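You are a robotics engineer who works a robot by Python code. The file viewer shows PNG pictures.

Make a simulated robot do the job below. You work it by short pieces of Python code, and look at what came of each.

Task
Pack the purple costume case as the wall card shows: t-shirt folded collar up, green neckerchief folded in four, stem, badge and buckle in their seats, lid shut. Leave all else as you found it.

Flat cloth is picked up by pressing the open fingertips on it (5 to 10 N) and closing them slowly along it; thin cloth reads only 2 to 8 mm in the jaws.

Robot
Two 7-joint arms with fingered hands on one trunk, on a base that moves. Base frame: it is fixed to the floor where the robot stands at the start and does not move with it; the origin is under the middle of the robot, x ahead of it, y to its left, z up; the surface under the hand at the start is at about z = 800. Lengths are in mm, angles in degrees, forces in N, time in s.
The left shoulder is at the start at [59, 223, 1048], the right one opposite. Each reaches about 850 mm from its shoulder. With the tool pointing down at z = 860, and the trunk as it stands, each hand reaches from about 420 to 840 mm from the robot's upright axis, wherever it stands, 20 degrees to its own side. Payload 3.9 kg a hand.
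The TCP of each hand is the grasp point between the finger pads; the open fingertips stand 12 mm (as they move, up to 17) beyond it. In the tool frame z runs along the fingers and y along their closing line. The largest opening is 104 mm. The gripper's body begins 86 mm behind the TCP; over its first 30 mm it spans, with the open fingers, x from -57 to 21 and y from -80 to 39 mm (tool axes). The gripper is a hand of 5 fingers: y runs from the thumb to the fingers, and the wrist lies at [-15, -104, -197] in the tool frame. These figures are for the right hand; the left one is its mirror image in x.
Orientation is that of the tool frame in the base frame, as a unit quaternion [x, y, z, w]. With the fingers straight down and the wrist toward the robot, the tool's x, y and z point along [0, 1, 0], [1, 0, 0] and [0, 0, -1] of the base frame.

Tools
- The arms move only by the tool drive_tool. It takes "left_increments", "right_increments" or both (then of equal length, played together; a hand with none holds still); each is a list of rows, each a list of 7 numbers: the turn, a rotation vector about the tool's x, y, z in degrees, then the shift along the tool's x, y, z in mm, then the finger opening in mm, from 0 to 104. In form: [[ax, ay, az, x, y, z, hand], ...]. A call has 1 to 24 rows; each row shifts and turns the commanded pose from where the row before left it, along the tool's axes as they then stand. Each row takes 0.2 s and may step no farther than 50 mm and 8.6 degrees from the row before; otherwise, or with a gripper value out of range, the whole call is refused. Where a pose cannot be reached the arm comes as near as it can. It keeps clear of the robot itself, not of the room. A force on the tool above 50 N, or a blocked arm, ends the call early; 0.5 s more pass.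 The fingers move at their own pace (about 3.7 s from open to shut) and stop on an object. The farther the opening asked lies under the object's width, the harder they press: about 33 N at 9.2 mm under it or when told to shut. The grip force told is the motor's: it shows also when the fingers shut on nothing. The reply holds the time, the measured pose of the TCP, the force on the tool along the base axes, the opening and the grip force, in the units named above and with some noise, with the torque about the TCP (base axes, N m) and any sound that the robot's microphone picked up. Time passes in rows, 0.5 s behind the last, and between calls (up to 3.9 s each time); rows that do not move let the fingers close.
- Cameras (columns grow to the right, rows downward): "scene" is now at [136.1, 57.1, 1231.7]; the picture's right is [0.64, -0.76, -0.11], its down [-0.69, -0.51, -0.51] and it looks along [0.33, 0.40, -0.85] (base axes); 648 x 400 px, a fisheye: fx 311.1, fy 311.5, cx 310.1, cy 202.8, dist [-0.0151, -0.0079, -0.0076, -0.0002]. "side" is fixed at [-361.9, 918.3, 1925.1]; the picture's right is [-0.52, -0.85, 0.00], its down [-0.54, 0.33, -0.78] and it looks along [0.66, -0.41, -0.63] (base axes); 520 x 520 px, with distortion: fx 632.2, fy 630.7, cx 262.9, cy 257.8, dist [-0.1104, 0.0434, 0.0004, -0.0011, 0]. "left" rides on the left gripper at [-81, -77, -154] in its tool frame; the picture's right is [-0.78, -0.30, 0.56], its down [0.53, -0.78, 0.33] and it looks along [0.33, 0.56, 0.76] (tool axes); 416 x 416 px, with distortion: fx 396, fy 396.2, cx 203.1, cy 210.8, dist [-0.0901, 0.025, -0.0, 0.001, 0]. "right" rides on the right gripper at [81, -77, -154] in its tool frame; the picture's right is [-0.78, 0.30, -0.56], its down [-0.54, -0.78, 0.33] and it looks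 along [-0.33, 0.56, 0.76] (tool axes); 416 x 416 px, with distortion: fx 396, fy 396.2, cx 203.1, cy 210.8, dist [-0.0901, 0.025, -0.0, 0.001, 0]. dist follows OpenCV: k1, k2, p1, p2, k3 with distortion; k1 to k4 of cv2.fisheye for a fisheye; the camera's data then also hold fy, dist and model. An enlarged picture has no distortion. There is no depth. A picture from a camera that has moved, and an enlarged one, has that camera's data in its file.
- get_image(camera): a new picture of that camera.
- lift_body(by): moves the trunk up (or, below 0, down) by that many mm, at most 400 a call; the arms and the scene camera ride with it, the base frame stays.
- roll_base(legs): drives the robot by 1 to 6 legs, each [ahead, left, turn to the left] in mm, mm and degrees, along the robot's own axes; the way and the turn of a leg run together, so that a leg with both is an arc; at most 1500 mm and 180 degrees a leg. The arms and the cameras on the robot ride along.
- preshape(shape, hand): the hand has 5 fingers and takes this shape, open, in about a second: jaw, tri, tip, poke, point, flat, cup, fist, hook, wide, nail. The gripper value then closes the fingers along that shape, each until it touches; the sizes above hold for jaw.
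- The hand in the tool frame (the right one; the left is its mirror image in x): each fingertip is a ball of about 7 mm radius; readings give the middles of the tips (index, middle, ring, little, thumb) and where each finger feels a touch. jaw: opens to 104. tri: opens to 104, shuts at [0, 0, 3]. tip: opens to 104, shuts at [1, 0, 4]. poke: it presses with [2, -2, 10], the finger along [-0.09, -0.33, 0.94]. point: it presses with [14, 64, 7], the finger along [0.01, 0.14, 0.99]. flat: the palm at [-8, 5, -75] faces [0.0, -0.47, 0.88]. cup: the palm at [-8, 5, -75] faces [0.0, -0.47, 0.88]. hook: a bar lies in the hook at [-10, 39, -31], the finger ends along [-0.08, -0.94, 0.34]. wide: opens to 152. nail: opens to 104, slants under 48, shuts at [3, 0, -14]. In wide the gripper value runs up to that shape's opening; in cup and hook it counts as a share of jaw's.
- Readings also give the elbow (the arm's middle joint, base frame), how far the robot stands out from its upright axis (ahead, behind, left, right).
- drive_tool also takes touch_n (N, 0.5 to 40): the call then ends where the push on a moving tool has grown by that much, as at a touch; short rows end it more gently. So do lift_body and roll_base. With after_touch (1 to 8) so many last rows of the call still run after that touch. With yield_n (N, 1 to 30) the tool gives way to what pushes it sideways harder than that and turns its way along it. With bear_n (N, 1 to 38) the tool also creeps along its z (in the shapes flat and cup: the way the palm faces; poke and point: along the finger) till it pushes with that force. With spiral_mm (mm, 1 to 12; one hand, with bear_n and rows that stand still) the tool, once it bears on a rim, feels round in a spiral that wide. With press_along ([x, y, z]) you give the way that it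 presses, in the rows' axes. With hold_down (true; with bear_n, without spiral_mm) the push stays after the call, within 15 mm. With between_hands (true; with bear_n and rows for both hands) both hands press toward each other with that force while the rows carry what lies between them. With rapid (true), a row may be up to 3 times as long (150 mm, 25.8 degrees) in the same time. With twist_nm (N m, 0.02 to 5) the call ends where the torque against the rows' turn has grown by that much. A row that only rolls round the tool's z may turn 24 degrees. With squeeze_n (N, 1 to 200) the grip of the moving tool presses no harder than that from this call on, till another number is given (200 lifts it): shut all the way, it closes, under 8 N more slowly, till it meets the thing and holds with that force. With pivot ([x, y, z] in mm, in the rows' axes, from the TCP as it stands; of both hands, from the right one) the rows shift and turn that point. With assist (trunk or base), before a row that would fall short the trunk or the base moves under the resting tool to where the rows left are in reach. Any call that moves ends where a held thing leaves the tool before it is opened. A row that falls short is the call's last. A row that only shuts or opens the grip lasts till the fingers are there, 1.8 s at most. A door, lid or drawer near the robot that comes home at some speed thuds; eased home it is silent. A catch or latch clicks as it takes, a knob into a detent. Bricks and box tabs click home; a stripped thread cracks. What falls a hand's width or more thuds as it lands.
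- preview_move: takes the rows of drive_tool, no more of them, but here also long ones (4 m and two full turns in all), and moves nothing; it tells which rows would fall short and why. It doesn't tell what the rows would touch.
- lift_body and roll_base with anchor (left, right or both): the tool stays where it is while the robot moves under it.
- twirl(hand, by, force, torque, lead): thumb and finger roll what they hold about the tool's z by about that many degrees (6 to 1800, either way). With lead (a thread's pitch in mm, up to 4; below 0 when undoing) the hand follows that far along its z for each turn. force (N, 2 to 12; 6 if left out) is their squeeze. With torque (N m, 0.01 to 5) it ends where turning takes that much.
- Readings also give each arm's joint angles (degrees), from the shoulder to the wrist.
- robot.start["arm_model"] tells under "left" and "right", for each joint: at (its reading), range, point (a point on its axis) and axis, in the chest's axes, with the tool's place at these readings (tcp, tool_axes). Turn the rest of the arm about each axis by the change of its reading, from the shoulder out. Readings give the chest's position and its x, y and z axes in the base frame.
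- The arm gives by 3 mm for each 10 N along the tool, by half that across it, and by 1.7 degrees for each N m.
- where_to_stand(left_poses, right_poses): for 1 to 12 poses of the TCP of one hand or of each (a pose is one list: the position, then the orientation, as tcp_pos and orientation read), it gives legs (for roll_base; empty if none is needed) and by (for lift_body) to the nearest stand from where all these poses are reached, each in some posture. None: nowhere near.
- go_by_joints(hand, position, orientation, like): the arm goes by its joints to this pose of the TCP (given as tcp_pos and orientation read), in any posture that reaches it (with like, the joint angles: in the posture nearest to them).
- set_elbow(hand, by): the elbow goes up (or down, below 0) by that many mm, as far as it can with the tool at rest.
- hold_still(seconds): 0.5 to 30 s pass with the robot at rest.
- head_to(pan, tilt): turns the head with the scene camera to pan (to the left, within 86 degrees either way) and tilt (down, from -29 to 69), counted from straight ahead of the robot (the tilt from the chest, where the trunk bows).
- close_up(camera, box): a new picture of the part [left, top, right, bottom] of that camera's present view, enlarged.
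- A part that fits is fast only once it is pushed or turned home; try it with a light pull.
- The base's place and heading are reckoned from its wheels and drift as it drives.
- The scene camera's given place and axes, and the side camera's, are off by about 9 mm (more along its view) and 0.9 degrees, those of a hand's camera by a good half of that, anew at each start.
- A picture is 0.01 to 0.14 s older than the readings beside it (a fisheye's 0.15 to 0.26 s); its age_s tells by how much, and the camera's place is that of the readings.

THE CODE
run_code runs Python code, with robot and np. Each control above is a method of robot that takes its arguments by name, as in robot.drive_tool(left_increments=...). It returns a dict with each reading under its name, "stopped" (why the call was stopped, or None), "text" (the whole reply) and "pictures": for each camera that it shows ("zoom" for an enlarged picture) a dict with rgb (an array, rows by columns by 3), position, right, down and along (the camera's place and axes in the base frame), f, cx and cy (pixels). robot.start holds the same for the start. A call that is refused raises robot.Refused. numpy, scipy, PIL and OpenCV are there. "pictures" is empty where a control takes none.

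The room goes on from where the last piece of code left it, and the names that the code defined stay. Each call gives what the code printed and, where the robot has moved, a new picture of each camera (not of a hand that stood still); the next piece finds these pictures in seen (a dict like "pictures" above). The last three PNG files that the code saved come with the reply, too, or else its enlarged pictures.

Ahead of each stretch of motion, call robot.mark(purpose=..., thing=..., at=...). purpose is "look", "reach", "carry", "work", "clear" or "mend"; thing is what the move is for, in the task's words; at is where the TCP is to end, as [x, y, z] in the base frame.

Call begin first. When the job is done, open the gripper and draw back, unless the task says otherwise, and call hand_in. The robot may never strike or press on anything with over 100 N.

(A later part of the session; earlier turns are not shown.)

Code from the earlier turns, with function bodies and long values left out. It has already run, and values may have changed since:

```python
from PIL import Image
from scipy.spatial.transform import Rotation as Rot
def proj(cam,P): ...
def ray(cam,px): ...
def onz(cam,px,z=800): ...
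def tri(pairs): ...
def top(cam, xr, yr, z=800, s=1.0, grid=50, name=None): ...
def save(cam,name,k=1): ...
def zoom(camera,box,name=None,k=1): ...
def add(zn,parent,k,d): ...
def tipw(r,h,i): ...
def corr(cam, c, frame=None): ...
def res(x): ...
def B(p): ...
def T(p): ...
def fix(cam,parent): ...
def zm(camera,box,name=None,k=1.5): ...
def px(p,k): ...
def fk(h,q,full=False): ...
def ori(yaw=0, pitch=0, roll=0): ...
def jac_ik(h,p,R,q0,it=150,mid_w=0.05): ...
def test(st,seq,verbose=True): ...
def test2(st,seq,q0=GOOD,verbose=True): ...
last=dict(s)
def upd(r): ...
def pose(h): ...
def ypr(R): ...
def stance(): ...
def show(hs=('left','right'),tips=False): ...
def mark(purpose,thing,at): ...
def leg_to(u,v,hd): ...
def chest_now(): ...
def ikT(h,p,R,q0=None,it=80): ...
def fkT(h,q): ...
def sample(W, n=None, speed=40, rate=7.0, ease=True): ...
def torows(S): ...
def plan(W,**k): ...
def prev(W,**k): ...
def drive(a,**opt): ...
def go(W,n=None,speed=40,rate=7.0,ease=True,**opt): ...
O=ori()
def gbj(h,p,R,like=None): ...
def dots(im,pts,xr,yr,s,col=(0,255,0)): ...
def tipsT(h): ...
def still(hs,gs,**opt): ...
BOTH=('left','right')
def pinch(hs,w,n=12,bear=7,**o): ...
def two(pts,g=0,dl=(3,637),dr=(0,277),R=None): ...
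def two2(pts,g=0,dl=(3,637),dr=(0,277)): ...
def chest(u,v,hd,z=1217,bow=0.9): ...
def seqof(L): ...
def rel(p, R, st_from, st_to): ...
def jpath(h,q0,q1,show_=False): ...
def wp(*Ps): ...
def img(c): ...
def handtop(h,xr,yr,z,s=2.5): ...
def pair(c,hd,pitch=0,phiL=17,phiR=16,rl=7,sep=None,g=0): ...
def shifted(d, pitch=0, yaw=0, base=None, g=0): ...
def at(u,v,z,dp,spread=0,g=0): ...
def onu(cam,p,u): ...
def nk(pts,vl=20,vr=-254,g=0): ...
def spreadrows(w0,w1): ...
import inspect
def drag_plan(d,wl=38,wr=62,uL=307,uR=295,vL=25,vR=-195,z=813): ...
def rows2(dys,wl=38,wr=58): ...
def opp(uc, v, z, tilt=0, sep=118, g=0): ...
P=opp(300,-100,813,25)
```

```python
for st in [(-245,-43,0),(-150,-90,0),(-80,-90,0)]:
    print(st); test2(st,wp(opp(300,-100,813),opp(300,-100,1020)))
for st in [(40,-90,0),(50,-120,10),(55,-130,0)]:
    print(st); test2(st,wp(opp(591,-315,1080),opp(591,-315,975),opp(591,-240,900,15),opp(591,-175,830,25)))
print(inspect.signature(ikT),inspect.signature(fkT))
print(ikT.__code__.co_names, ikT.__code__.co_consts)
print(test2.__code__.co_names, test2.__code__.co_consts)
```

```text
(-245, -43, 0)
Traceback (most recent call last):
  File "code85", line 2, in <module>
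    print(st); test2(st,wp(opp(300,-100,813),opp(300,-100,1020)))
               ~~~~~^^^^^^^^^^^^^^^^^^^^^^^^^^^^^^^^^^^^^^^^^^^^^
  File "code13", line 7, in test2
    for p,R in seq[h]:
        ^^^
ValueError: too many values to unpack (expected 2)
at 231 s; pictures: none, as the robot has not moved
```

```python
def w2(*Ps): return {h:[(P[h][0],P[h][1]) for P in Ps] for h in Ps[0]}
for st in [(-245,-43,0),(-150,-90,0),(-80,-90,0)]:
    print(st); test2(st,w2(opp(300,-100,813),opp(300,-100,1020)))
for st in [(40,-90,0),(50,-120,10),(55,-130,0)]:
    print(st); test2(st,w2(opp(591,-315,1080),opp(591,-315,975),opp(591,-240,900,15),opp(591,-175,830,25)))
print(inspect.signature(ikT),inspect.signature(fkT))
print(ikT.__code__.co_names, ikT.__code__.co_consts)
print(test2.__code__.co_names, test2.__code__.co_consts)
for h in BOTH: print(h,[(j['range']) for j in robot.start['arm_model'][h]['joints']] if 'joints' in robot.start['arm_model'][h] else robot.start['arm_model'][h])
```

```text
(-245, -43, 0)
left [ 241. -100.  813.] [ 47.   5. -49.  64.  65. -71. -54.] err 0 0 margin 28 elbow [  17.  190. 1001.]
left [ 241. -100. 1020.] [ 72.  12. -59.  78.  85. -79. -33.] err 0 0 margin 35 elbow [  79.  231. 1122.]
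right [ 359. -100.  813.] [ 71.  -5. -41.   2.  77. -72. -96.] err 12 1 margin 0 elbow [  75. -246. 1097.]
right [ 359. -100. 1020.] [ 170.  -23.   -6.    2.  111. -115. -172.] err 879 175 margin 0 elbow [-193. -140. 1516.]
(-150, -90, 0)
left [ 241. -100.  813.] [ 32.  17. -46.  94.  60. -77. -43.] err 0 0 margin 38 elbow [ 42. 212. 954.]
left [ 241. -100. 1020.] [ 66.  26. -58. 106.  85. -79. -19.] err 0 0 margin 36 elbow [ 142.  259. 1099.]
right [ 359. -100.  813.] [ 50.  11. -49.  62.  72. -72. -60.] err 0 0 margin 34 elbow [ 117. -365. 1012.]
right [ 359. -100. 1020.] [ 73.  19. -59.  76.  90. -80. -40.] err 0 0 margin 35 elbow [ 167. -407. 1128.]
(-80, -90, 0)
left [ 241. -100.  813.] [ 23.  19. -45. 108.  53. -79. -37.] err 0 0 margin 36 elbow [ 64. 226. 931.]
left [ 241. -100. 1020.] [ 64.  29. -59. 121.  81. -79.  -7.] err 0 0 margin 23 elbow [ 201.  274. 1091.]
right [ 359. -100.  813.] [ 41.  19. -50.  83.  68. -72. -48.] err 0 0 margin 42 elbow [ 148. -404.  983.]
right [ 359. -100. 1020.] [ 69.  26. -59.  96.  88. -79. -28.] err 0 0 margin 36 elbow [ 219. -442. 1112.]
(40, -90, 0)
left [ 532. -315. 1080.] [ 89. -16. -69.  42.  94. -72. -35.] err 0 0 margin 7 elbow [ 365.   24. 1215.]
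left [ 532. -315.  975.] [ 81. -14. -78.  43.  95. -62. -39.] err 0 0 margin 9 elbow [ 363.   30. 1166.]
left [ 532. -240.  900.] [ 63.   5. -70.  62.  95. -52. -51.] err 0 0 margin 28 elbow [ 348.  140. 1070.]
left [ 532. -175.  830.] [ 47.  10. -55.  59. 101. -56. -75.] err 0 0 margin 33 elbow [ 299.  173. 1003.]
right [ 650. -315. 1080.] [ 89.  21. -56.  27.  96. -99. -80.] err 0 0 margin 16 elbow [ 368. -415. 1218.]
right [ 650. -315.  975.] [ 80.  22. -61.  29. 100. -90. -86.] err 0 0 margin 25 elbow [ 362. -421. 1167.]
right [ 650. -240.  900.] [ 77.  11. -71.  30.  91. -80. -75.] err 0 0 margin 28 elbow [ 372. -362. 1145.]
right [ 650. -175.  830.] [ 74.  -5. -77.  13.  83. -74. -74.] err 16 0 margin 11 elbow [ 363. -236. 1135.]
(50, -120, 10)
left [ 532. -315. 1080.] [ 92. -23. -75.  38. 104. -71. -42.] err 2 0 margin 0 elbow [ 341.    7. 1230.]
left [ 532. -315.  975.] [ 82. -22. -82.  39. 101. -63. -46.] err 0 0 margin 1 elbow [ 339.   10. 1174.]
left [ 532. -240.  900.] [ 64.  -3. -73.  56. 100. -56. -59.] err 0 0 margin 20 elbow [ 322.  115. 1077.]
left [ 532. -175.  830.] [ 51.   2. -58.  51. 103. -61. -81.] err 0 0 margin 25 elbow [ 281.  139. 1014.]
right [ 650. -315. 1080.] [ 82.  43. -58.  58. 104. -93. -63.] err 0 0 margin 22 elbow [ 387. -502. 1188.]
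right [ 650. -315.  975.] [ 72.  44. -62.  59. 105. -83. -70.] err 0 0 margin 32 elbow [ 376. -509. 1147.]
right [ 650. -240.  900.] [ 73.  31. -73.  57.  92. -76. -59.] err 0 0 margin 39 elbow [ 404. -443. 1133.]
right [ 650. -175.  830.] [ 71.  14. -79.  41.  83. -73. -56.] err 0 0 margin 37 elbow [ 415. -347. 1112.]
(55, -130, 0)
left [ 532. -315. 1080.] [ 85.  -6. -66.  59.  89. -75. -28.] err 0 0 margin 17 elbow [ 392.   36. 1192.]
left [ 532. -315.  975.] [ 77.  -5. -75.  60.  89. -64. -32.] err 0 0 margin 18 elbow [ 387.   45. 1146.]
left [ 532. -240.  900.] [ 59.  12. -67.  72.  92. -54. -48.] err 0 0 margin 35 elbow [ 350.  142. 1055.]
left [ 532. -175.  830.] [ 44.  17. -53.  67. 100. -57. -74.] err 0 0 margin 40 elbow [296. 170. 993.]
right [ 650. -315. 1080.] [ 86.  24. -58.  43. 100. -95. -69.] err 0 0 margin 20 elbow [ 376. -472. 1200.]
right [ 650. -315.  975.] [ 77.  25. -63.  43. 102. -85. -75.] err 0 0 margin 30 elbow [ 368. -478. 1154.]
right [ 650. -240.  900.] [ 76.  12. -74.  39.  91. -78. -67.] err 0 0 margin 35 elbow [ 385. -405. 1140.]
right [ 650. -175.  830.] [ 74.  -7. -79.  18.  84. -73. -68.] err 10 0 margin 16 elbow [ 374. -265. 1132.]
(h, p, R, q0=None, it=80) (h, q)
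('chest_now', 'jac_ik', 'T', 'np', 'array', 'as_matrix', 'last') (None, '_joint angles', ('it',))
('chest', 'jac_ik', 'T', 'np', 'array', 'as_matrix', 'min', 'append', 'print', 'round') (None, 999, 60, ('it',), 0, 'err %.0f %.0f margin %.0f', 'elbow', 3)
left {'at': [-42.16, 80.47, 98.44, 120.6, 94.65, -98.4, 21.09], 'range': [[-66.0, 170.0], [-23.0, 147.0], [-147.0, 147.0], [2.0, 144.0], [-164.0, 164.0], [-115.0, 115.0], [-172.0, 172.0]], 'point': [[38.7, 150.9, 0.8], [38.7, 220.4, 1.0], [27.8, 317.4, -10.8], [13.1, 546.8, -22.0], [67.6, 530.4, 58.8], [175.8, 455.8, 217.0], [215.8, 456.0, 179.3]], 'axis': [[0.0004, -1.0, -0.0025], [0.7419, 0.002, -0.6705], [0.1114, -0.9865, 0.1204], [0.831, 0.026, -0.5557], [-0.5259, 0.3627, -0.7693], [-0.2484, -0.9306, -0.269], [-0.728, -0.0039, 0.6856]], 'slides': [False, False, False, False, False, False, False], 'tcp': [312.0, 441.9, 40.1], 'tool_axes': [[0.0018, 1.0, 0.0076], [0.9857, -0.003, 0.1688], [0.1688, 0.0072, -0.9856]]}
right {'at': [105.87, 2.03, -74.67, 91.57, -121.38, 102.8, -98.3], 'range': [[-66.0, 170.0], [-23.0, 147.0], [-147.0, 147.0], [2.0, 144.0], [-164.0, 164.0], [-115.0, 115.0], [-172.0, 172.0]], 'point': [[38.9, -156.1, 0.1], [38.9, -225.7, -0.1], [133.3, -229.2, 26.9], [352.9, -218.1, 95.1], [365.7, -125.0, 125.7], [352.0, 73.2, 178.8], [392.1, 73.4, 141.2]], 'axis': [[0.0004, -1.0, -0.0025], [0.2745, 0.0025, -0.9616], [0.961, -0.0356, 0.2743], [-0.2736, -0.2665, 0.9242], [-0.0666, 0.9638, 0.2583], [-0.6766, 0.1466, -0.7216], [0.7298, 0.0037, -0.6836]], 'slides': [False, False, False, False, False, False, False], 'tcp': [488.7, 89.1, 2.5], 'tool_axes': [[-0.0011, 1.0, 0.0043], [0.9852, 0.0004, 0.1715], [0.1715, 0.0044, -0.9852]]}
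at 231 s; pictures: none, as the robot has not moved
```

```python
c=zm('scene',[350,235,470,345],'a.png',k=1.2)
c2=zm('scene',[240,330,400,398],'b.png',k=1.2)
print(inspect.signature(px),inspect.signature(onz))
```

```text
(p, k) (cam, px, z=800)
at 231 s; pictures: a.png, b.png
```

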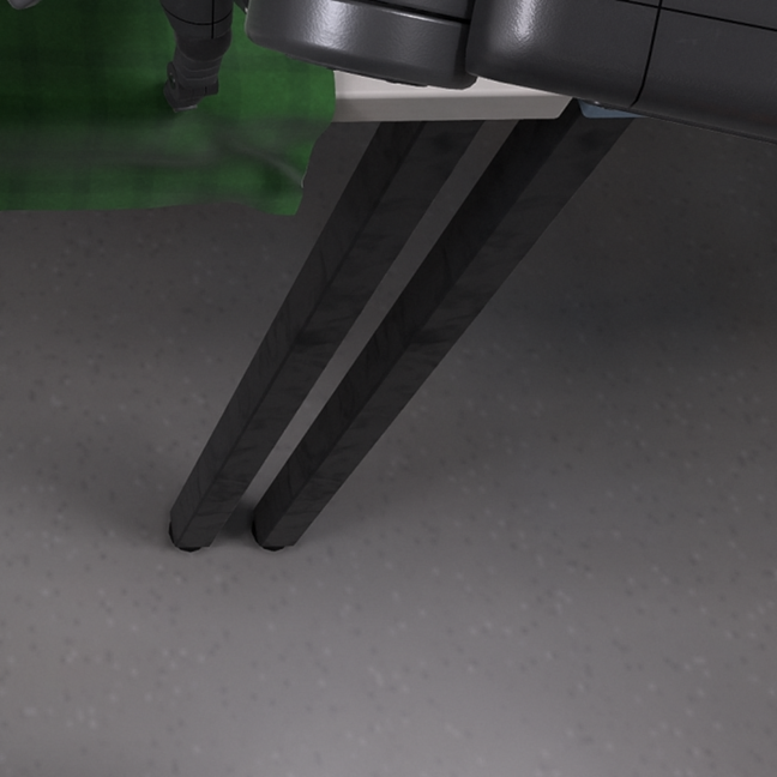

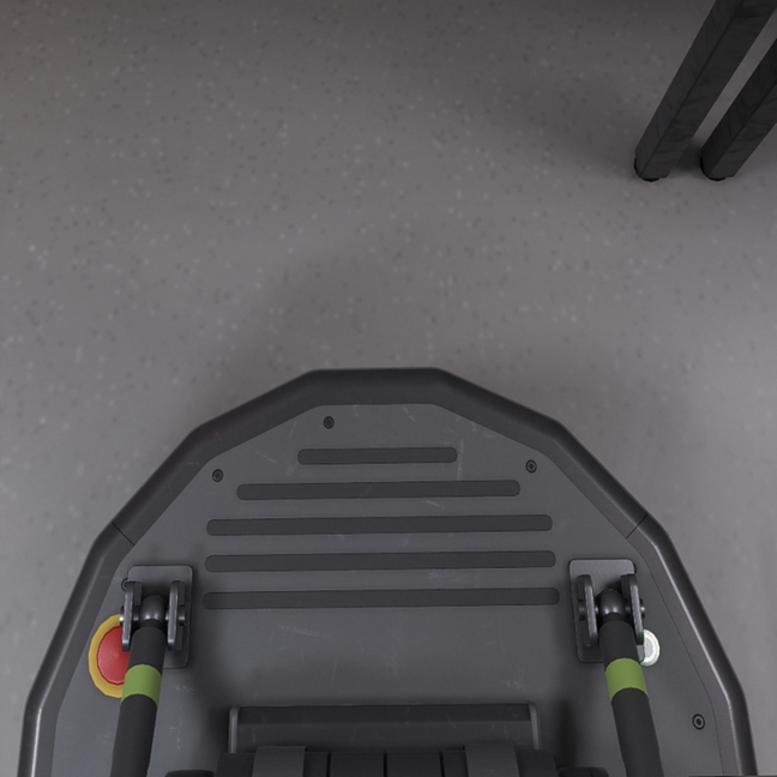

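```python
for p in [(172,548),(210,545),(168,520),(256,545),(295,545)]: print(p,np.round(onz(c,px(p,1.2),10)))
for z in (150,200,250):
    print(z,[np.round(onz(c2,px(p,1.2),z)[:2]-stance()[:2]).tolist() for p in [(310,368),(440,368),(565,425),(660,520),(730,650),(750,720),(190,428),(95,528),(25,720)]])
print(np.round(c['position']))
```

```text
(172, 548) [ 218. -324.   10.]
(210, 545) [ 220. -356.   10.]
(168, 520) [ 241. -324.   10.]
(256, 545) [ 220. -394.   10.]
(295, 545) [ 220. -426.   10.]
150 [[274.0, 56.0], [273.0, -57.0], [229.0, -161.0], [163.0, -231.0], [80.0, -271.0], [39.0, -278.0], [230.0, 159.0], [160.0, 232.0], [41.0, 272.0]]
200 [[267.0, 54.0], [266.0, -55.0], [224.0, -155.0], [160.0, -221.0], [80.0, -260.0], [41.0, -267.0], [225.0, 152.0], [158.0, 223.0], [43.0, 261.0]]
250 [[260.0, 52.0], [259.0, -53.0], [219.0, -148.0], [157.0, -212.0], [81.0, -249.0], [43.0, -256.0], [219.0, 146.0], [155.0, 214.0], [45.0, 251.0]]
[-148.  -43. 1406.]
at 231 s; pictures: none, as the robot has not moved
```

```python
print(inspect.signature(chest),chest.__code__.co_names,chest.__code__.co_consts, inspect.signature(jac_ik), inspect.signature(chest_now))
print(chest_now()); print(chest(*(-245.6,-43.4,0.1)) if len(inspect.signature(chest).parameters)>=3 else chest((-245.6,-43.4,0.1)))
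print(robot.start['chest position'],robot.start['chest axes'],robot.start['trunk travel left (down, up)'],robot.start['stands out'])
import dis
dis.dis(test2)
```

```text
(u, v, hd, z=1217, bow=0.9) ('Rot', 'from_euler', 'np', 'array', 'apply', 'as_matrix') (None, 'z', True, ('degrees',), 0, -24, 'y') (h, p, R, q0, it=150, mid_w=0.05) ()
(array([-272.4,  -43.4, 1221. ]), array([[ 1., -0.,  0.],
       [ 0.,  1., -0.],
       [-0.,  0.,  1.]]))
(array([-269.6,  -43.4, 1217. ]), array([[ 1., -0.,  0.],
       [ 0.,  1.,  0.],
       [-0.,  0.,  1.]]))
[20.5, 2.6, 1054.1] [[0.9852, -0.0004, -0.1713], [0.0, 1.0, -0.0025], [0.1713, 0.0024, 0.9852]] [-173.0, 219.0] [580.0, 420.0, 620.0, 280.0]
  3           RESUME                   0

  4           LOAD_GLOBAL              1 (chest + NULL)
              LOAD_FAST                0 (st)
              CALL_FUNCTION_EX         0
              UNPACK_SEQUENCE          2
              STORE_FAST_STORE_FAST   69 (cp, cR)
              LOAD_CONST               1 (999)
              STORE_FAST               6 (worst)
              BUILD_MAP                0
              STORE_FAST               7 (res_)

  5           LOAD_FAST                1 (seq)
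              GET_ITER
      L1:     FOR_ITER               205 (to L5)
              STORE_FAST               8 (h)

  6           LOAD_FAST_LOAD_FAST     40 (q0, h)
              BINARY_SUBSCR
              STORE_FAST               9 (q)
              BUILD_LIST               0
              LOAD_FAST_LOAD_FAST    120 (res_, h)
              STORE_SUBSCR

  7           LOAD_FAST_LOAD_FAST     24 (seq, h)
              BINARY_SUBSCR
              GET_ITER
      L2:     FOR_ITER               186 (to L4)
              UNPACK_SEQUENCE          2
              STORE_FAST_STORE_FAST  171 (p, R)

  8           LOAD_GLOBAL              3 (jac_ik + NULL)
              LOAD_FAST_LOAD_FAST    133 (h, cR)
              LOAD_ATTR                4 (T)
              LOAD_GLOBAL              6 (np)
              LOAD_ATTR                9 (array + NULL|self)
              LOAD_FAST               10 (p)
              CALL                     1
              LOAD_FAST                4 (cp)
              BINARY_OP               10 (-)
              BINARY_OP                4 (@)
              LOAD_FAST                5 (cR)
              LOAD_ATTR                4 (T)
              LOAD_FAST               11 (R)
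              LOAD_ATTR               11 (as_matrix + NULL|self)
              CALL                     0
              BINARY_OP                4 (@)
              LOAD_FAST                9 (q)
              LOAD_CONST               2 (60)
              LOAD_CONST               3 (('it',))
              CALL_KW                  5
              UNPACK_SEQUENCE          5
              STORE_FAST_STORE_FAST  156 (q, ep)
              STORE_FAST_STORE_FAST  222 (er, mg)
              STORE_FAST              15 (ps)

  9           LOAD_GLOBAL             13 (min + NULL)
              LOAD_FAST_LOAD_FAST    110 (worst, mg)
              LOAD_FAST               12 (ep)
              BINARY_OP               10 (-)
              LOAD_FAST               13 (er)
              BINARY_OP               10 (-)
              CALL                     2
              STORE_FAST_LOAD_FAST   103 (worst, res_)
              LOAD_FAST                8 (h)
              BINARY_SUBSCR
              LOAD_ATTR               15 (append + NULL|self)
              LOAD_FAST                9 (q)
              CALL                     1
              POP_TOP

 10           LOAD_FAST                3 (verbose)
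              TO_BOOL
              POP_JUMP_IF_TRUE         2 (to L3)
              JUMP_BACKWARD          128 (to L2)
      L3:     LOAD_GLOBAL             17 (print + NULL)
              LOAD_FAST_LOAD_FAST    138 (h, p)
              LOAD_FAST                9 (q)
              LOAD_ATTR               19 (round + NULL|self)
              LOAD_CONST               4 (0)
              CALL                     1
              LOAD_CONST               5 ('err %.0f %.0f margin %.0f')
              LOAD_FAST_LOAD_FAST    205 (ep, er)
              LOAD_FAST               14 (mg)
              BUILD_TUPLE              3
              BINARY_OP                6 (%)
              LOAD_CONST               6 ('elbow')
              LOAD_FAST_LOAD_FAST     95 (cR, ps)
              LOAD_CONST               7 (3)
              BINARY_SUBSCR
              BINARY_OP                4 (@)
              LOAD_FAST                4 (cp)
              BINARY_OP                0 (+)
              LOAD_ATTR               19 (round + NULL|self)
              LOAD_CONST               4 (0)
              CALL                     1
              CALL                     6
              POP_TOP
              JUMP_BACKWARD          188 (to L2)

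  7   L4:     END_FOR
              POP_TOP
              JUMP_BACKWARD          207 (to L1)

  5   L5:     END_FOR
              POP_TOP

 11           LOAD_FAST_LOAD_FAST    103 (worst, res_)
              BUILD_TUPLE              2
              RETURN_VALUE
at 231 s; pictures: none, as the robot has not moved
```

```python
def test3(st,seq,cz=1217,q0={'left':[40,40,40,100,30,-60,20],'right':[40,40,-40,100,-30,-60,-20]},verbose=False):
    f=np.clip((1217-cz)/(1217-1054),0,1.5)
    fw=-26+f*46.5; bow=0.9+f*9.0
    Rz=Rot.from_euler('z',st[2],degrees=True)
    cp=np.array([st[0],st[1],cz])+Rz.apply([fw,0,0]); cR=(Rz*Rot.from_euler('y',bow,degrees=True)).as_matrix()
    worst=999; out={}
    for h in seq:
        q=np.array(last[h+'_joint angles']); out[h]=[]
        for p,R in seq[h]:
            q,ep,er,mg,ps=jac_ik(h,cR.T@(np.array(p)-cp),cR.T@R.as_matrix(),q,it=60)
            worst=min(worst,mg-3*ep-3*er); out[h].append(q)
            if verbose: print(h,np.round(p),q.round(0),'err %.0f %.0f margin %.0f'%(ep,er,mg),'elbow',(cR@ps[3]+cp).round(0))
    return worst,out
def opp(uc,v,z,tilt=0,sep=118,g=0,yl=-90,yr=90,tr=None):
    tr=tilt if tr is None else tr
    return {'left':(np.array([uc-sep/2,v,z]),ori(yl,tilt),g),'right':(np.array([uc+sep/2,v,z]),ori(yr,-tr),g)}
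res=[]
for cz in (1217,1130):
  for st in [(u,v,hd) for u,v in [(0,-105),(20,-85),(40,-65),(60,-50)] for hd in (0,6,12)]:
    for yr in (90,78):
        S=w2(opp(585,-300,1070,yr=yr),opp(585,-315,975,yr=yr),opp(585,-240,900,15,yr=yr),opp(585,-175,828,25,yr=yr))
        w,_=test3(st,S,cz); res.append((round(w),cz,st,yr))
res.sort(key=lambda x:-x[0])
for r in res[:16]: print(r)
```

```text
(9, 1130, (20, -85, 0), 90)
(9, 1130, (20, -85, 0), 78)
(7, 1130, (40, -65, 0), 90)
(7, 1130, (40, -65, 0), 78)
(6, 1130, (60, -50, 0), 90)
(6, 1130, (60, -50, 0), 78)
(3, 1217, (60, -50, 0), 90)
(3, 1217, (60, -50, 0), 78)
(-7, 1217, (40, -65, 0), 90)
(-8, 1217, (40, -65, 0), 78)
(-14, 1130, (0, -105, 0), 78)
(-91, 1217, (20, -85, 0), 78)
(-99, 1217, (20, -85, 0), 90)
(-99, 1130, (20, -85, 6), 90)
(-99, 1130, (20, -85, 6), 78)
(-110, 1130, (40, -65, 6), 90)
at 231 s; pictures: none, as the robot has not moved
```

```python
res=[]
Q0={'left':np.array([60,15,-55,80,75,-75,-35.]),'right':np.array([60,20,-55,75,80,-75,-45.])}
def test3(st,seq,cz=1217,verbose=False):
    f=np.clip((1217-cz)/(1217-1054),0,1.5)
    fw=-26+f*46.5; bow=0.9+f*9.0
    Rz=Rot.from_euler('z',st[2],degrees=True)
    cp=np.array([st[0],st[1],cz])+Rz.apply([fw,0,0]); cR=(Rz*Rot.from_euler('y',bow,degrees=True)).as_matrix()
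    worst=999; out={}
    for h in seq:
        q=Q0[h]; out[h]=[]
        for p,R in seq[h]:
            q,ep,er,mg,ps=jac_ik(h,cR.T@(np.array(p)-cp),cR.T@R.as_matrix(),q,it=50)
            worst=min(worst,mg-3*ep-3*er); out[h].append(q)
            if verbose: print(h,np.round(p),q.round(0),'err %.0f %.0f margin %.0f'%(ep,er,mg),'elbow',(cR@ps[3]+cp).round(0))
    return worst,out
for cz in (1217,1130,1060):
  for st in [(u,v,hd) for u,v in [(0,-105),(20,-85),(40,-65),(60,-50)] for hd in (-12,-6,0)]:
    for yr in (90,76):
        S=w2(opp(585,-300,1070,yr=yr),opp(585,-315,975,yr=yr),opp(585,-240,900,15,yr=yr),opp(585,-175,828,25,yr=yr))
        w,_=test3(st,S,cz); res.append((round(w),cz,st,yr))
res.sort(key=lambda x:-x[0])
for r in res[:24]: print(r)
```

```text
(18, 1130, (60, -50, -12), 76)
(16, 1130, (40, -65, -6), 76)
(15, 1130, (60, -50, -6), 76)
(15, 1060, (40, -65, -6), 76)
(15, 1060, (60, -50, -12), 76)
(14, 1060, (20, -85, -6), 76)
(14, 1060, (60, -50, -6), 76)
(13, 1130, (60, -50, -6), 90)
(8, 1130, (20, -85, 0), 90)
(8, 1130, (20, -85, 0), 76)
(8, 1060, (0, -105, 0), 76)
(8, 1060, (60, -50, -6), 90)
(7, 1130, (40, -65, -6), 90)
(7, 1130, (40, -65, 0), 90)
(7, 1130, (40, -65, 0), 76)
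(7, 1060, (20, -85, 0), 90)
(7, 1060, (20, -85, 0), 76)
(7, 1060, (40, -65, -12), 76)
(6, 1130, (60, -50, 0), 90)
(6, 1130, (60, -50, 0), 76)
(6, 1060, (40, -65, 0), 90)
(6, 1060, (40, -65, 0), 76)
(5, 1060, (60, -50, 0), 90)
(5, 1060, (60, -50, 0), 76)
at 231 s; pictures: none, as the robot has not moved
```

```python
res=[]
def layseq(yr=90,uc=588):
    return [opp(uc,-290,1070,22,yr=yr,tr=0),opp(uc,-315,975,22,yr=yr,tr=0),opp(uc,-240,900,22,yr=yr,tr=8),opp(uc,-175,828,22,yr=yr,tr=15)]
for cz in (1170,1130,1090):
  for st in [(u,v,hd) for u,v in [(15,-85),(35,-65),(55,-45)] for hd in (-5,0,5)]:
    for yr in (90,80):
        w,_=test3(st,w2(*layseq(yr)),cz); res.append((round(w),cz,st,yr))
res.sort(key=lambda x:-x[0])
for r in res[:24]: print(r)
test3(res[0][2],w2(*layseq(res[0][3])),res[0][1],True);
```

```text
(21, 1170, (55, -45, -5), 80)
(19, 1130, (15, -85, 0), 80)
(19, 1130, (55, -45, -5), 80)
(18, 1170, (35, -65, -5), 80)
(18, 1130, (35, -65, -5), 80)
(18, 1130, (35, -65, 0), 80)
(17, 1090, (35, -65, 0), 80)
(17, 1090, (55, -45, -5), 80)
(17, 1090, (55, -45, 0), 80)
(16, 1170, (35, -65, 0), 90)
(16, 1170, (35, -65, 0), 80)
(16, 1130, (55, -45, 0), 80)
(16, 1090, (15, -85, 0), 80)
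(16, 1090, (35, -65, -5), 80)
(15, 1170, (55, -45, 0), 90)
(15, 1170, (55, -45, 0), 80)
(15, 1130, (55, -45, 0), 90)
(14, 1170, (15, -85, 0), 80)
(14, 1170, (55, -45, -5), 90)
(14, 1130, (35, -65, 0), 90)
(13, 1130, (55, -45, -5), 90)
(13, 1090, (15, -85, 5), 80)
(13, 1090, (55, -45, 0), 90)
(12, 1130, (15, -85, 5), 90)
left [ 529. -290. 1070.] [ 78.  -0. -56.  72.  86. -61. -25.] err 0 0 margin 23 elbow [ 416.  127. 1092.]
left [ 529. -315.  975.] [ 72.  -2. -65.  67.  88. -50. -32.] err 0 0 margin 21 elbow [ 405.  118. 1059.]
left [ 529. -240.  900.] [ 62.  10. -65.  76.  88. -48. -39.] err 0 0 margin 33 elbow [ 386.  187. 1008.]
left [ 529. -175.  828.] [ 52.  17. -61.  77.  92. -49. -52.] err 0 0 margin 40 elbow [353. 231. 968.]
right [ 647. -290. 1070.] [ 94.  25. -63.  42. 104. -94. -65.] err 0 0 margin 21 elbow [ 355. -419. 1179.]
right [ 647. -315.  975.] [ 85.  28. -66.  43. 105. -87. -72.] err 0 0 margin 28 elbow [ 343. -437. 1134.]
right [ 647. -240.  900.] [ 81.  21. -71.  48.  97. -78. -63.] err 0 0 margin 37 elbow [ 357. -400. 1105.]
right [ 647. -175.  828.] [ 77.   9. -76.  40.  90. -73. -59.] err 0 0 margin 32 elbow [ 372. -334. 1080.]
at 231 s; pictures: none, as the robot has not moved
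```

```python
mark('mend','green neckerchief',[338,25,813])
prof=np.array([3,6,8,10,10,10,10,10,9,7,5,2.]); prof/=prof.sum()
a={'left_increments':[[0,0,0,0,float(88*d),0,38] for d in prof],'right_increments':[[0,0,0,0,float(96*d),0,58] for d in prof]}
drive(a,bear_n=4.5)
show(BOTH)
c=zm('scene',[250,170,440,270],'a.png',k=1.5)
```

```text
t 233.8 stopped: None stance [-245.6  -43.4    0.1]
  left [336.4  25.4 812. ] ypr [ 0.3 -0.  -0.2] w 28.8 gf 1.3 F [-1.2 -0.1  4.7] q [ 64.  20. -87.  73.  32. -60.  69.] elb [  49.  272. 1082.]
  right [ 324.8 -193.5  812.9] ypr [0.4 0.2 0.1] w 56.9 gf 0.1 F [-1.4 -0.3  4.1] q [ 62.  33. -83.  82.  33. -57.  64.] elb [  19. -426. 1083.]
at 234 s; pictures: scene, right, left, side, a.png
```

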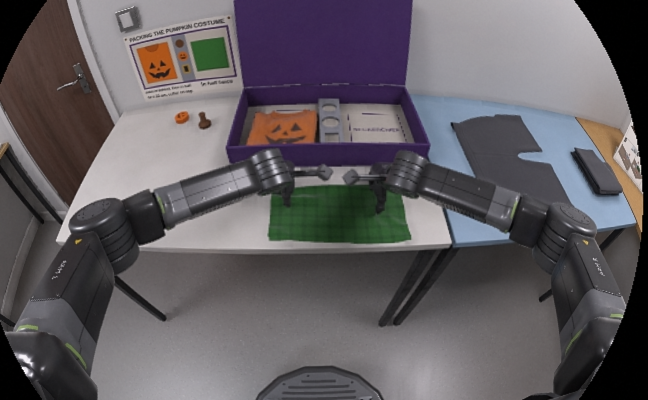

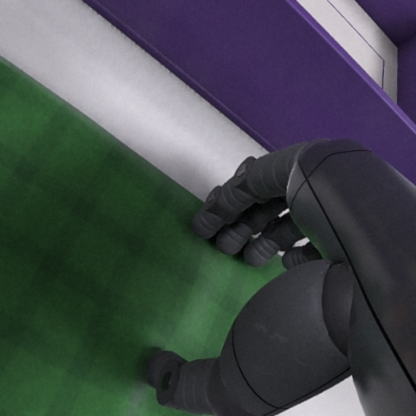

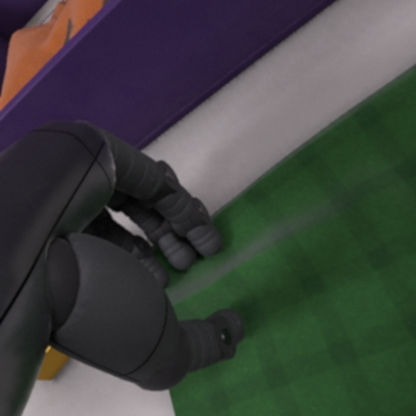

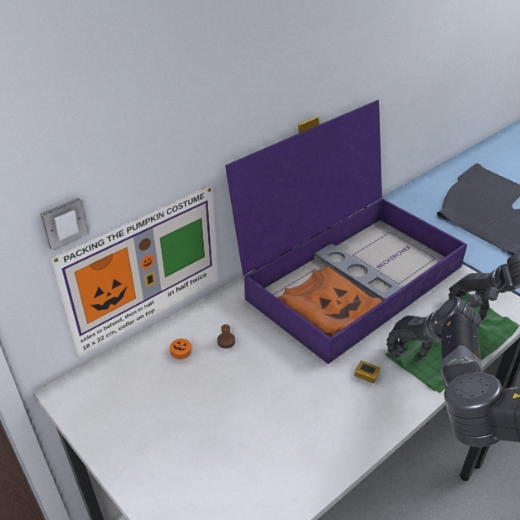

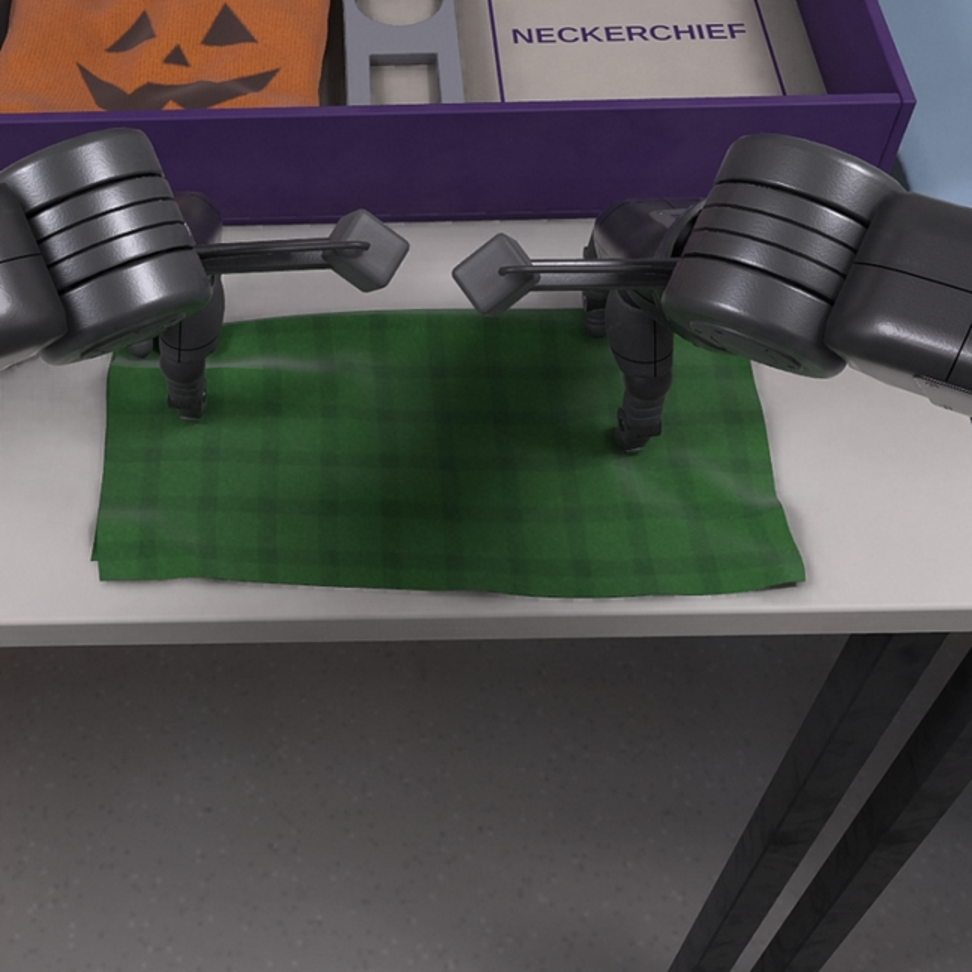

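```python
t=top(c,(170,420),(-320,120),z=803,s=2.4,grid=50,name='b.png')
pl,Rl=pose('left'); pr,Rr=pose('right')
H=opp(292-125,-98+22,935,0,g=50)
W={'left':[(pl+[0,0,35],O,42),(np.array([270,10,915.]),ori(-25),50),H['left']],'right':[(pr+[0,0,35],O,58),(np.array([290,-185,915.]),ori(25),50),H['right']]}
print(prev(W)['text'][:700])
for st in [(-120,-65,0)]:
    test3(st,w2(opp(292,-98,935),opp(292,-98,813),opp(292,-98,1070,20,tr=0)),1217,True)
    test3(st,w2(opp(292,-98,935),opp(292,-98,813),opp(292,-98,1070,20,tr=0)),1170,True)
```

```text
17 rows: every row is in reach
left fingertips at the last pose, as now bent (base frame): [[117.0, -75.0, 928.0], [134.0, -74.0, 929.0], [150.0, -66.0, 932.0], [165.0, -65.0, 944.0], [116.0, -32.0, 929.0]]
right fingertips at the last pose, as now bent (base frame): [[224.0, -2.0, 929.0], [241.0, 1.0, 929.0], [257.0, 5.0, 933.0], [271.0, 10.0, 945.0], [243.0, -73.0, 931.0]]
every row is in reach
left fingertips at the last pose, as now bent (base frame): [[117.0, -75.0, 928.0], [134.0, -74.0, 929.0], [150.0, -66.0, 932.0], [165.0, -65.0, 944.0], [116.0, -32.0, 929.0]]
right fingertips at the last pose, as now bent (base frame): [[224.0, -2.0, 929.0], [241.0, 1.0, 929.0], [257.0, 5.0, 933.0], [271.0, 10.0, 945.0], [243.0, -73.0, 931.0]]
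left [233. -98. 935.] [ 56.  25. -64. 110.  73. -72. -17.] err 0 0 margin 34 elbow [ 146.  279. 1049.]
left [233. -98. 813.] [ 45.  25. -70. 100.  66. -60. -28.] err 0 0 margin 44 elbow [ 111.  277. 1005.]
left [ 233.  -98. 1070.] [ 59.  32. -51. 117.  91. -64. -18.] err 0 0 margin 27 elbow [ 144.  315. 1079.]
right [351. -98. 935.] [ 61.  26. -60.  86.  86. -74. -41.] err 0 0 margin 41 elbow [ 161. -418. 1075.]
right [351. -98. 813.] [ 52.  23. -64.  75.  82. -64. -53.] err 0 0 margin 46 elbow [ 139. -402. 1030.]
right [ 351.  -98. 1070.] [ 79.  27. -63.  87.  98. -79. -33.] err 0 0 margin 36 elbow [ 188. -425. 1165.]
left [233. -98. 935.] [ 64.  26. -64. 115.  77. -75. -11.] err 0 0 margin 29 elbow [ 175.  282. 1029.]
left [233. -98. 813.] [ 53.  27. -71. 108.  68. -63. -20.] err 0 0 margin 36 elbow [140. 288. 980.]
left [ 233.  -98. 1070.] [ 69.  32. -51. 119.  94. -66. -12.] err 0 0 margin 25 elbow [ 172.  316. 1064.]
right [351. -98. 935.] [ 69.  28. -60.  91.  89. -77. -35.] err 0 0 margin 38 elbow [ 180. -428. 1051.]
right [351. -98. 813.] [ 58.  27. -65.  84.  84. -66. -45.] err 0 0 margin 49 elbow [ 157. -422. 1002.]
right [ 351.  -98. 1070.] [ 88.  28. -64.  89. 103. -81. -29.] err 0 0 margin 34 elbow [ 203. -429. 1149.]
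at 234 s; pictures: scene, side, b.png
```

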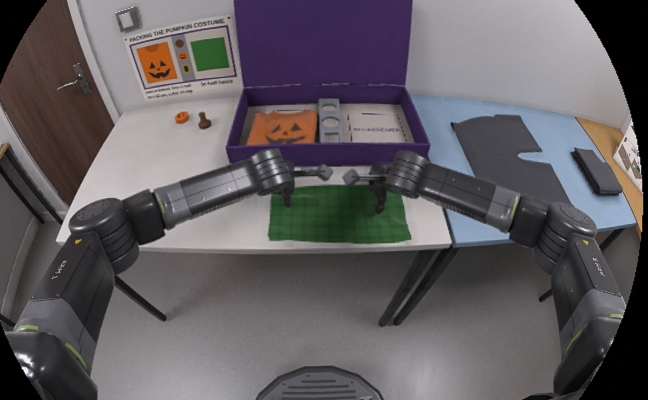

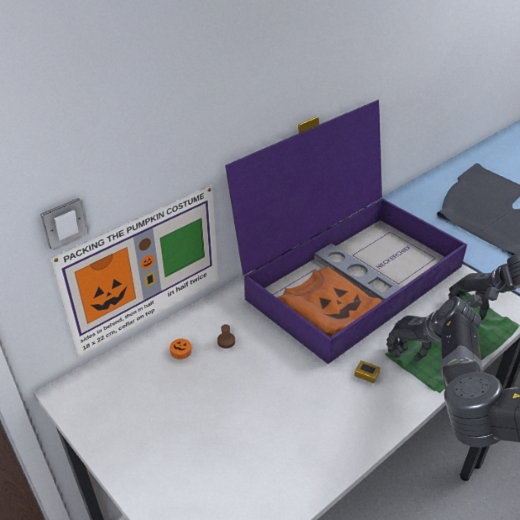

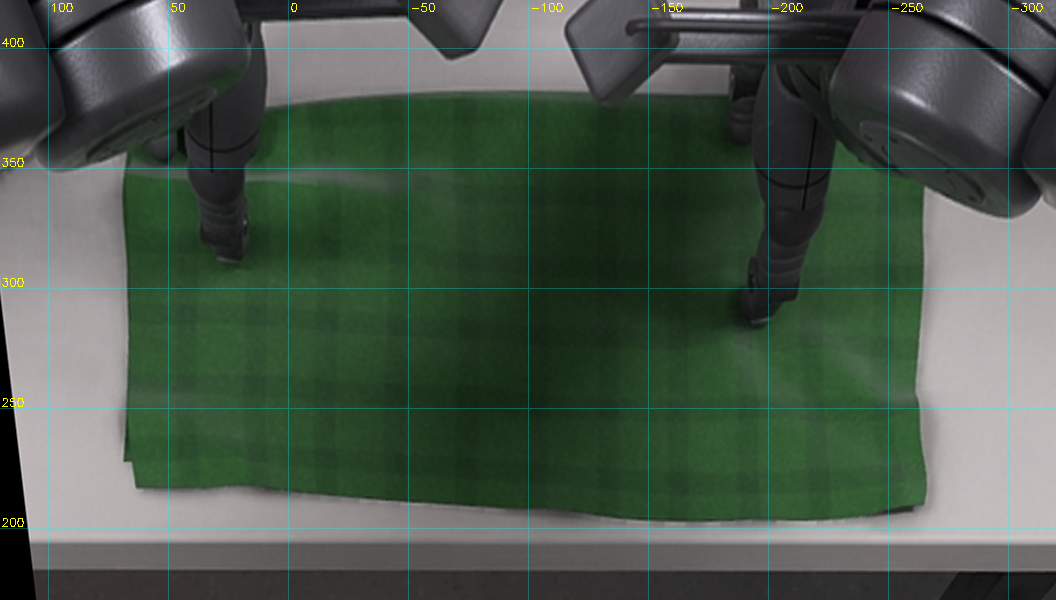

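```python
H=opp(294-125,-99+22,915,0,g=52,sep=124)
mark('reach','green neckerchief',[294,-99,868])
W={'left':[(pl+[0,0,35],O,42),(np.array([275,10,895.]),ori(-25),52),H['left']],'right':[(pr+[0,0,35],O,58),(np.array([300,-185,895.]),ori(25),52),H['right']]}
go(W)
upd(robot.roll_base(legs=[leg_to(-120,-65,0)]))
upd(robot.lift_body(by=-47))
show(BOTH); print(last['chest position'],last['stands out'])
```

```text
t 241.9 stopped: None stance [-119.1  -63.7   -0.1]
  left [232.4 -99.  866. ] ypr [-90.    0.2   0.1] w 51.8 gf 0.0 F [ 0.2 -0.5 -0.2] q [ 61.  27. -74. 110.  73. -64. -15.] elb [ 158.  293. 1020.]
  right [356.8 -99.7 866.2] ypr [90.   0.   0.1] w 52.0 gf 0.0 F [-0.1 -0.4 -0.1] q [ 57.  25. -56.  86.  82. -76. -43.] elb [ 156. -410. 1007.]
[-124.9, -87.3, 1172.9] [540.0, 370.0, 420.0, 430.0]
at 242 s; pictures: scene, right, left, side
```

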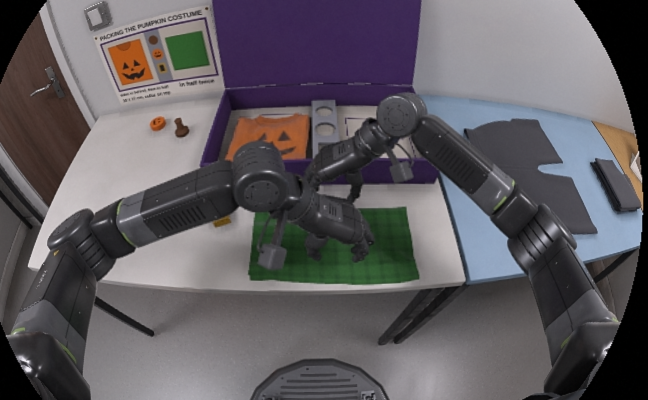

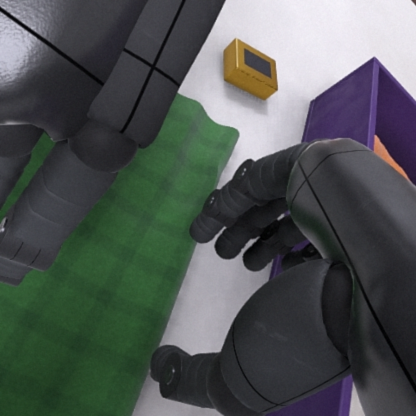

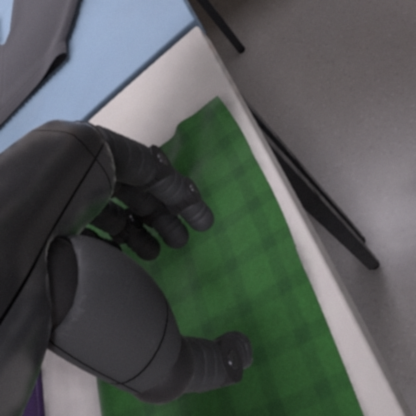

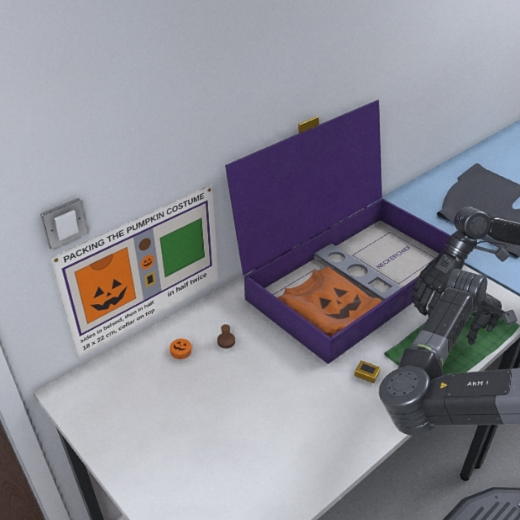

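```python
c=zm('scene',[225,185,445,305],'a.png',k=1.5)
t=top(c,(170,420),(-320,120),z=803,s=2.4,grid=50,name='b.png')
t2=handtop('right',(200,440),(-200,120),803,2.5)
Image.fromarray(np.asarray(t2)).save('c.png')
```

```text
at 242 s; pictures: a.png, b.png, c.png
```

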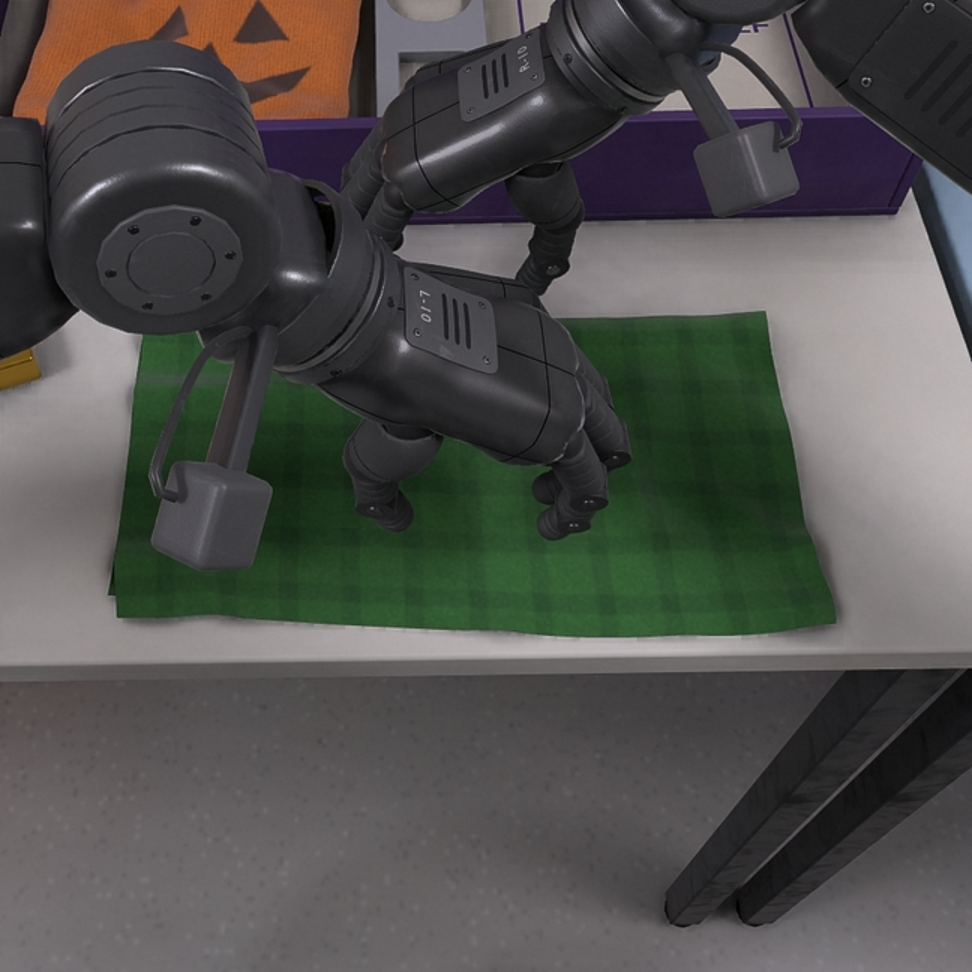

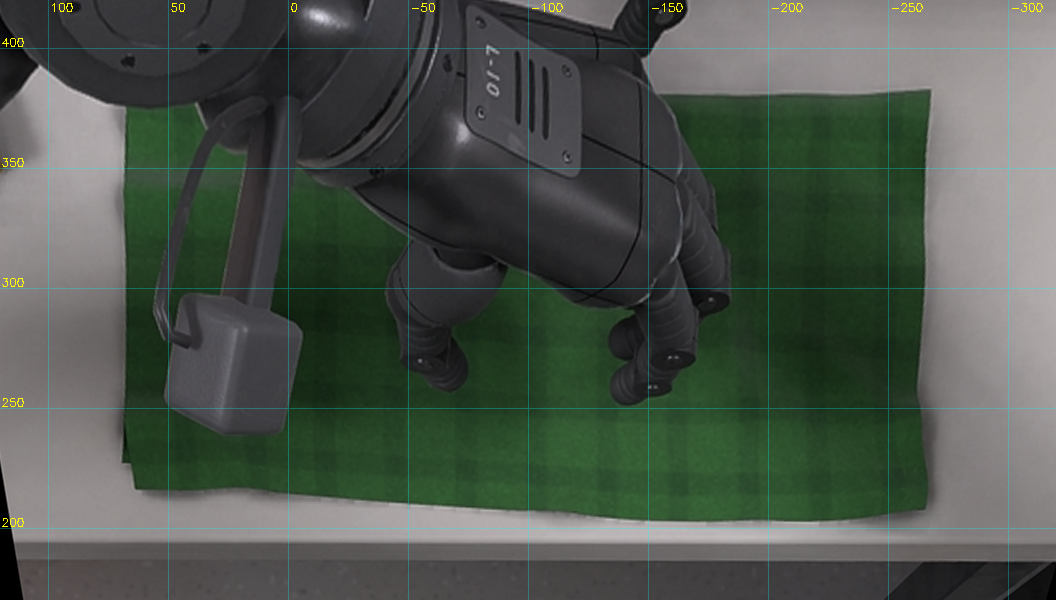

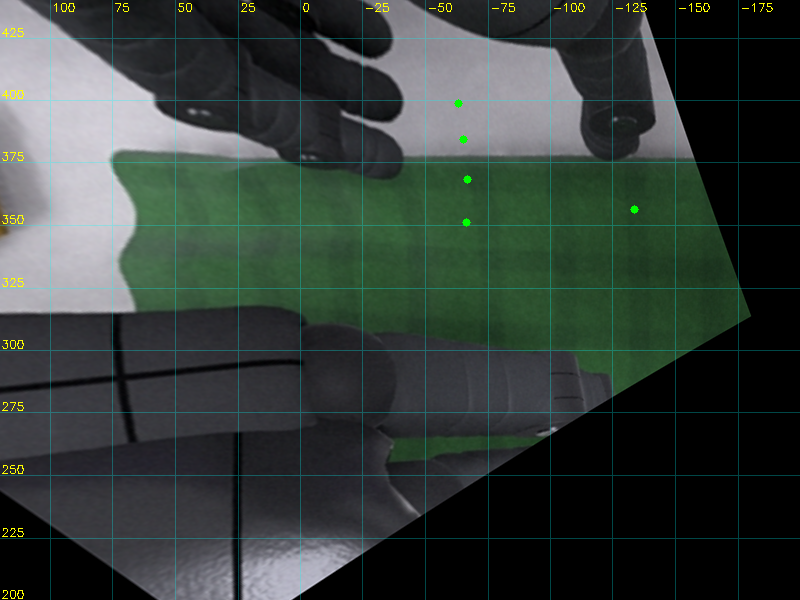

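```python
P=opp(291.5,-99,817,0,g=52,sep=123)
mark('reach','green neckerchief',[291,-99,813])
go(wp(P),speed=22)
mark('work','green neckerchief',[291,-99,813])
pinch(BOTH,52)
show(BOTH,True)
mark('carry','green neckerchief',[291,-99,900])
go(wp(opp(291.5,-99,890,0,g=0,sep=123)),speed=18)
show(BOTH,True)
```

```text
t 250.1 stopped: None stance [-119.   -63.7   -0.1]
  left [230.4 -99.8 812.1] ypr [-90.    0.2   0.2] w 2.7 gf 33.3 F [ 1.8 -0.4  6.1] q [ 56.  27. -76. 106.  69. -59. -19.] elb [144. 290. 996.]
    [[-5.8, 10.1, 3.7], [11.6, 7.5, 2.4], [28.0, 3.9, -0.2], [42.8, 5.6, -12.3], [-1.2, -2.6, 0.3]]
  right [352.8 -98.4 812.4] ypr [90.   0.3 -0. ] w 8.1 gf 33.0 F [-2.1 -1.   8.3] q [ 53.  24. -57.  82.  80. -71. -48.] elb [ 144. -406.  985.]
    [[7.8, 12.0, 3.0], [-11.7, 12.5, 4.6], [-27.0, 7.1, 0.8], [-43.5, 8.3, -12.2], [1.0, -0.6, -1.4]]
t 252.1 stopped: None stance [-119.1  -63.7   -0.1]
  left [229.9 -98.7 885.9] ypr [-90.1  -0.   -0.5] w 1.9 gf 32.7 F [ 0.5 -0.2  0. ] q [ 62.  27. -72. 112.  75. -67. -13.] elb [ 163.  291. 1027.]
    [[-5.8, 10.1, 3.7], [10.5, 6.5, 3.1], [28.0, 2.7, 0.4], [41.6, 5.0, -11.5], [-0.8, -2.5, 1.4]]
  right [352.3 -99.3 885.2] ypr [90.  -0.4  0.2] w 3.3 gf 32.7 F [-0.6 -0.2 -0.3] q [ 58.  25. -54.  88.  82. -78. -40.] elb [ 160. -412. 1013.]
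    [[6.6, 12.0, 5.2], [-10.8, 10.7, 3.8], [-26.7, 4.5, 0.9], [-43.0, 6.3, -11.7], [0.1, 0.4, -0.1]]
at 252 s; pictures: scene, right, left, side
```

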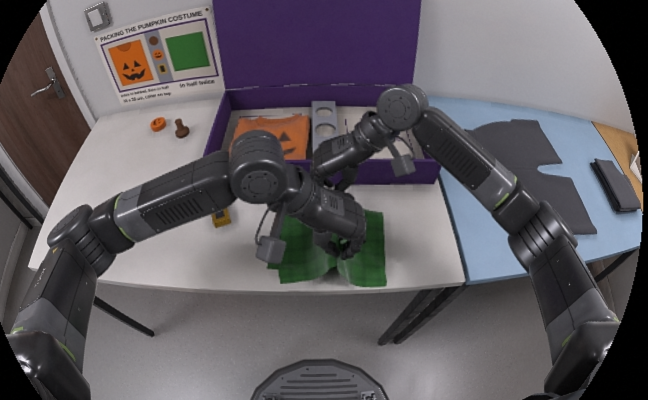

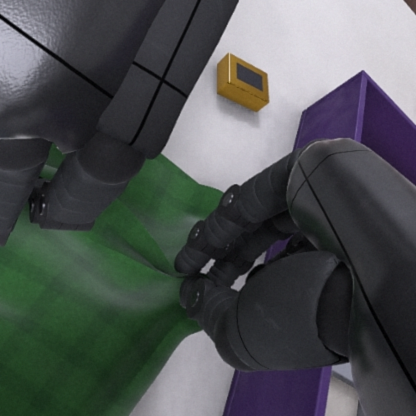

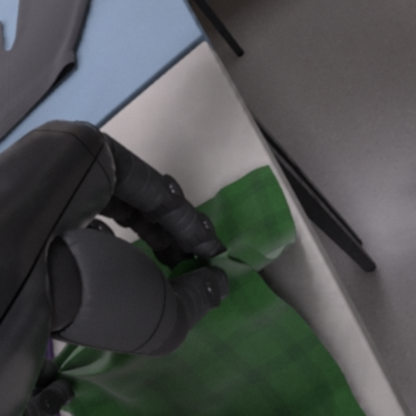

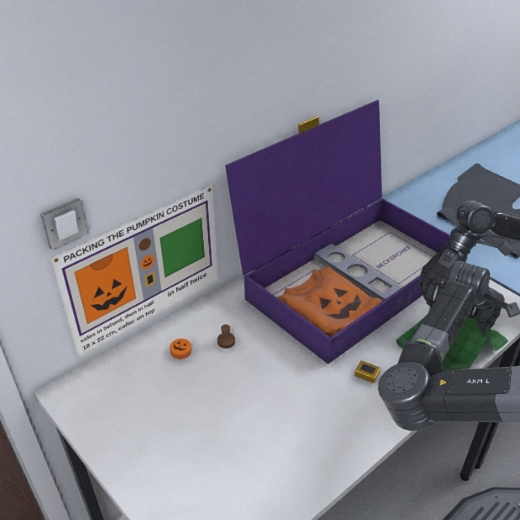

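```python
c=zm('scene',[255,195,405,300],'a.png',k=1.5)
cl=zm('left',[130,150,380,400],'b.png')
cs=zm('side',[385,290,520,400],'c.png')
```

```text
at 258 s; pictures: a.png, b.png, c.png
```

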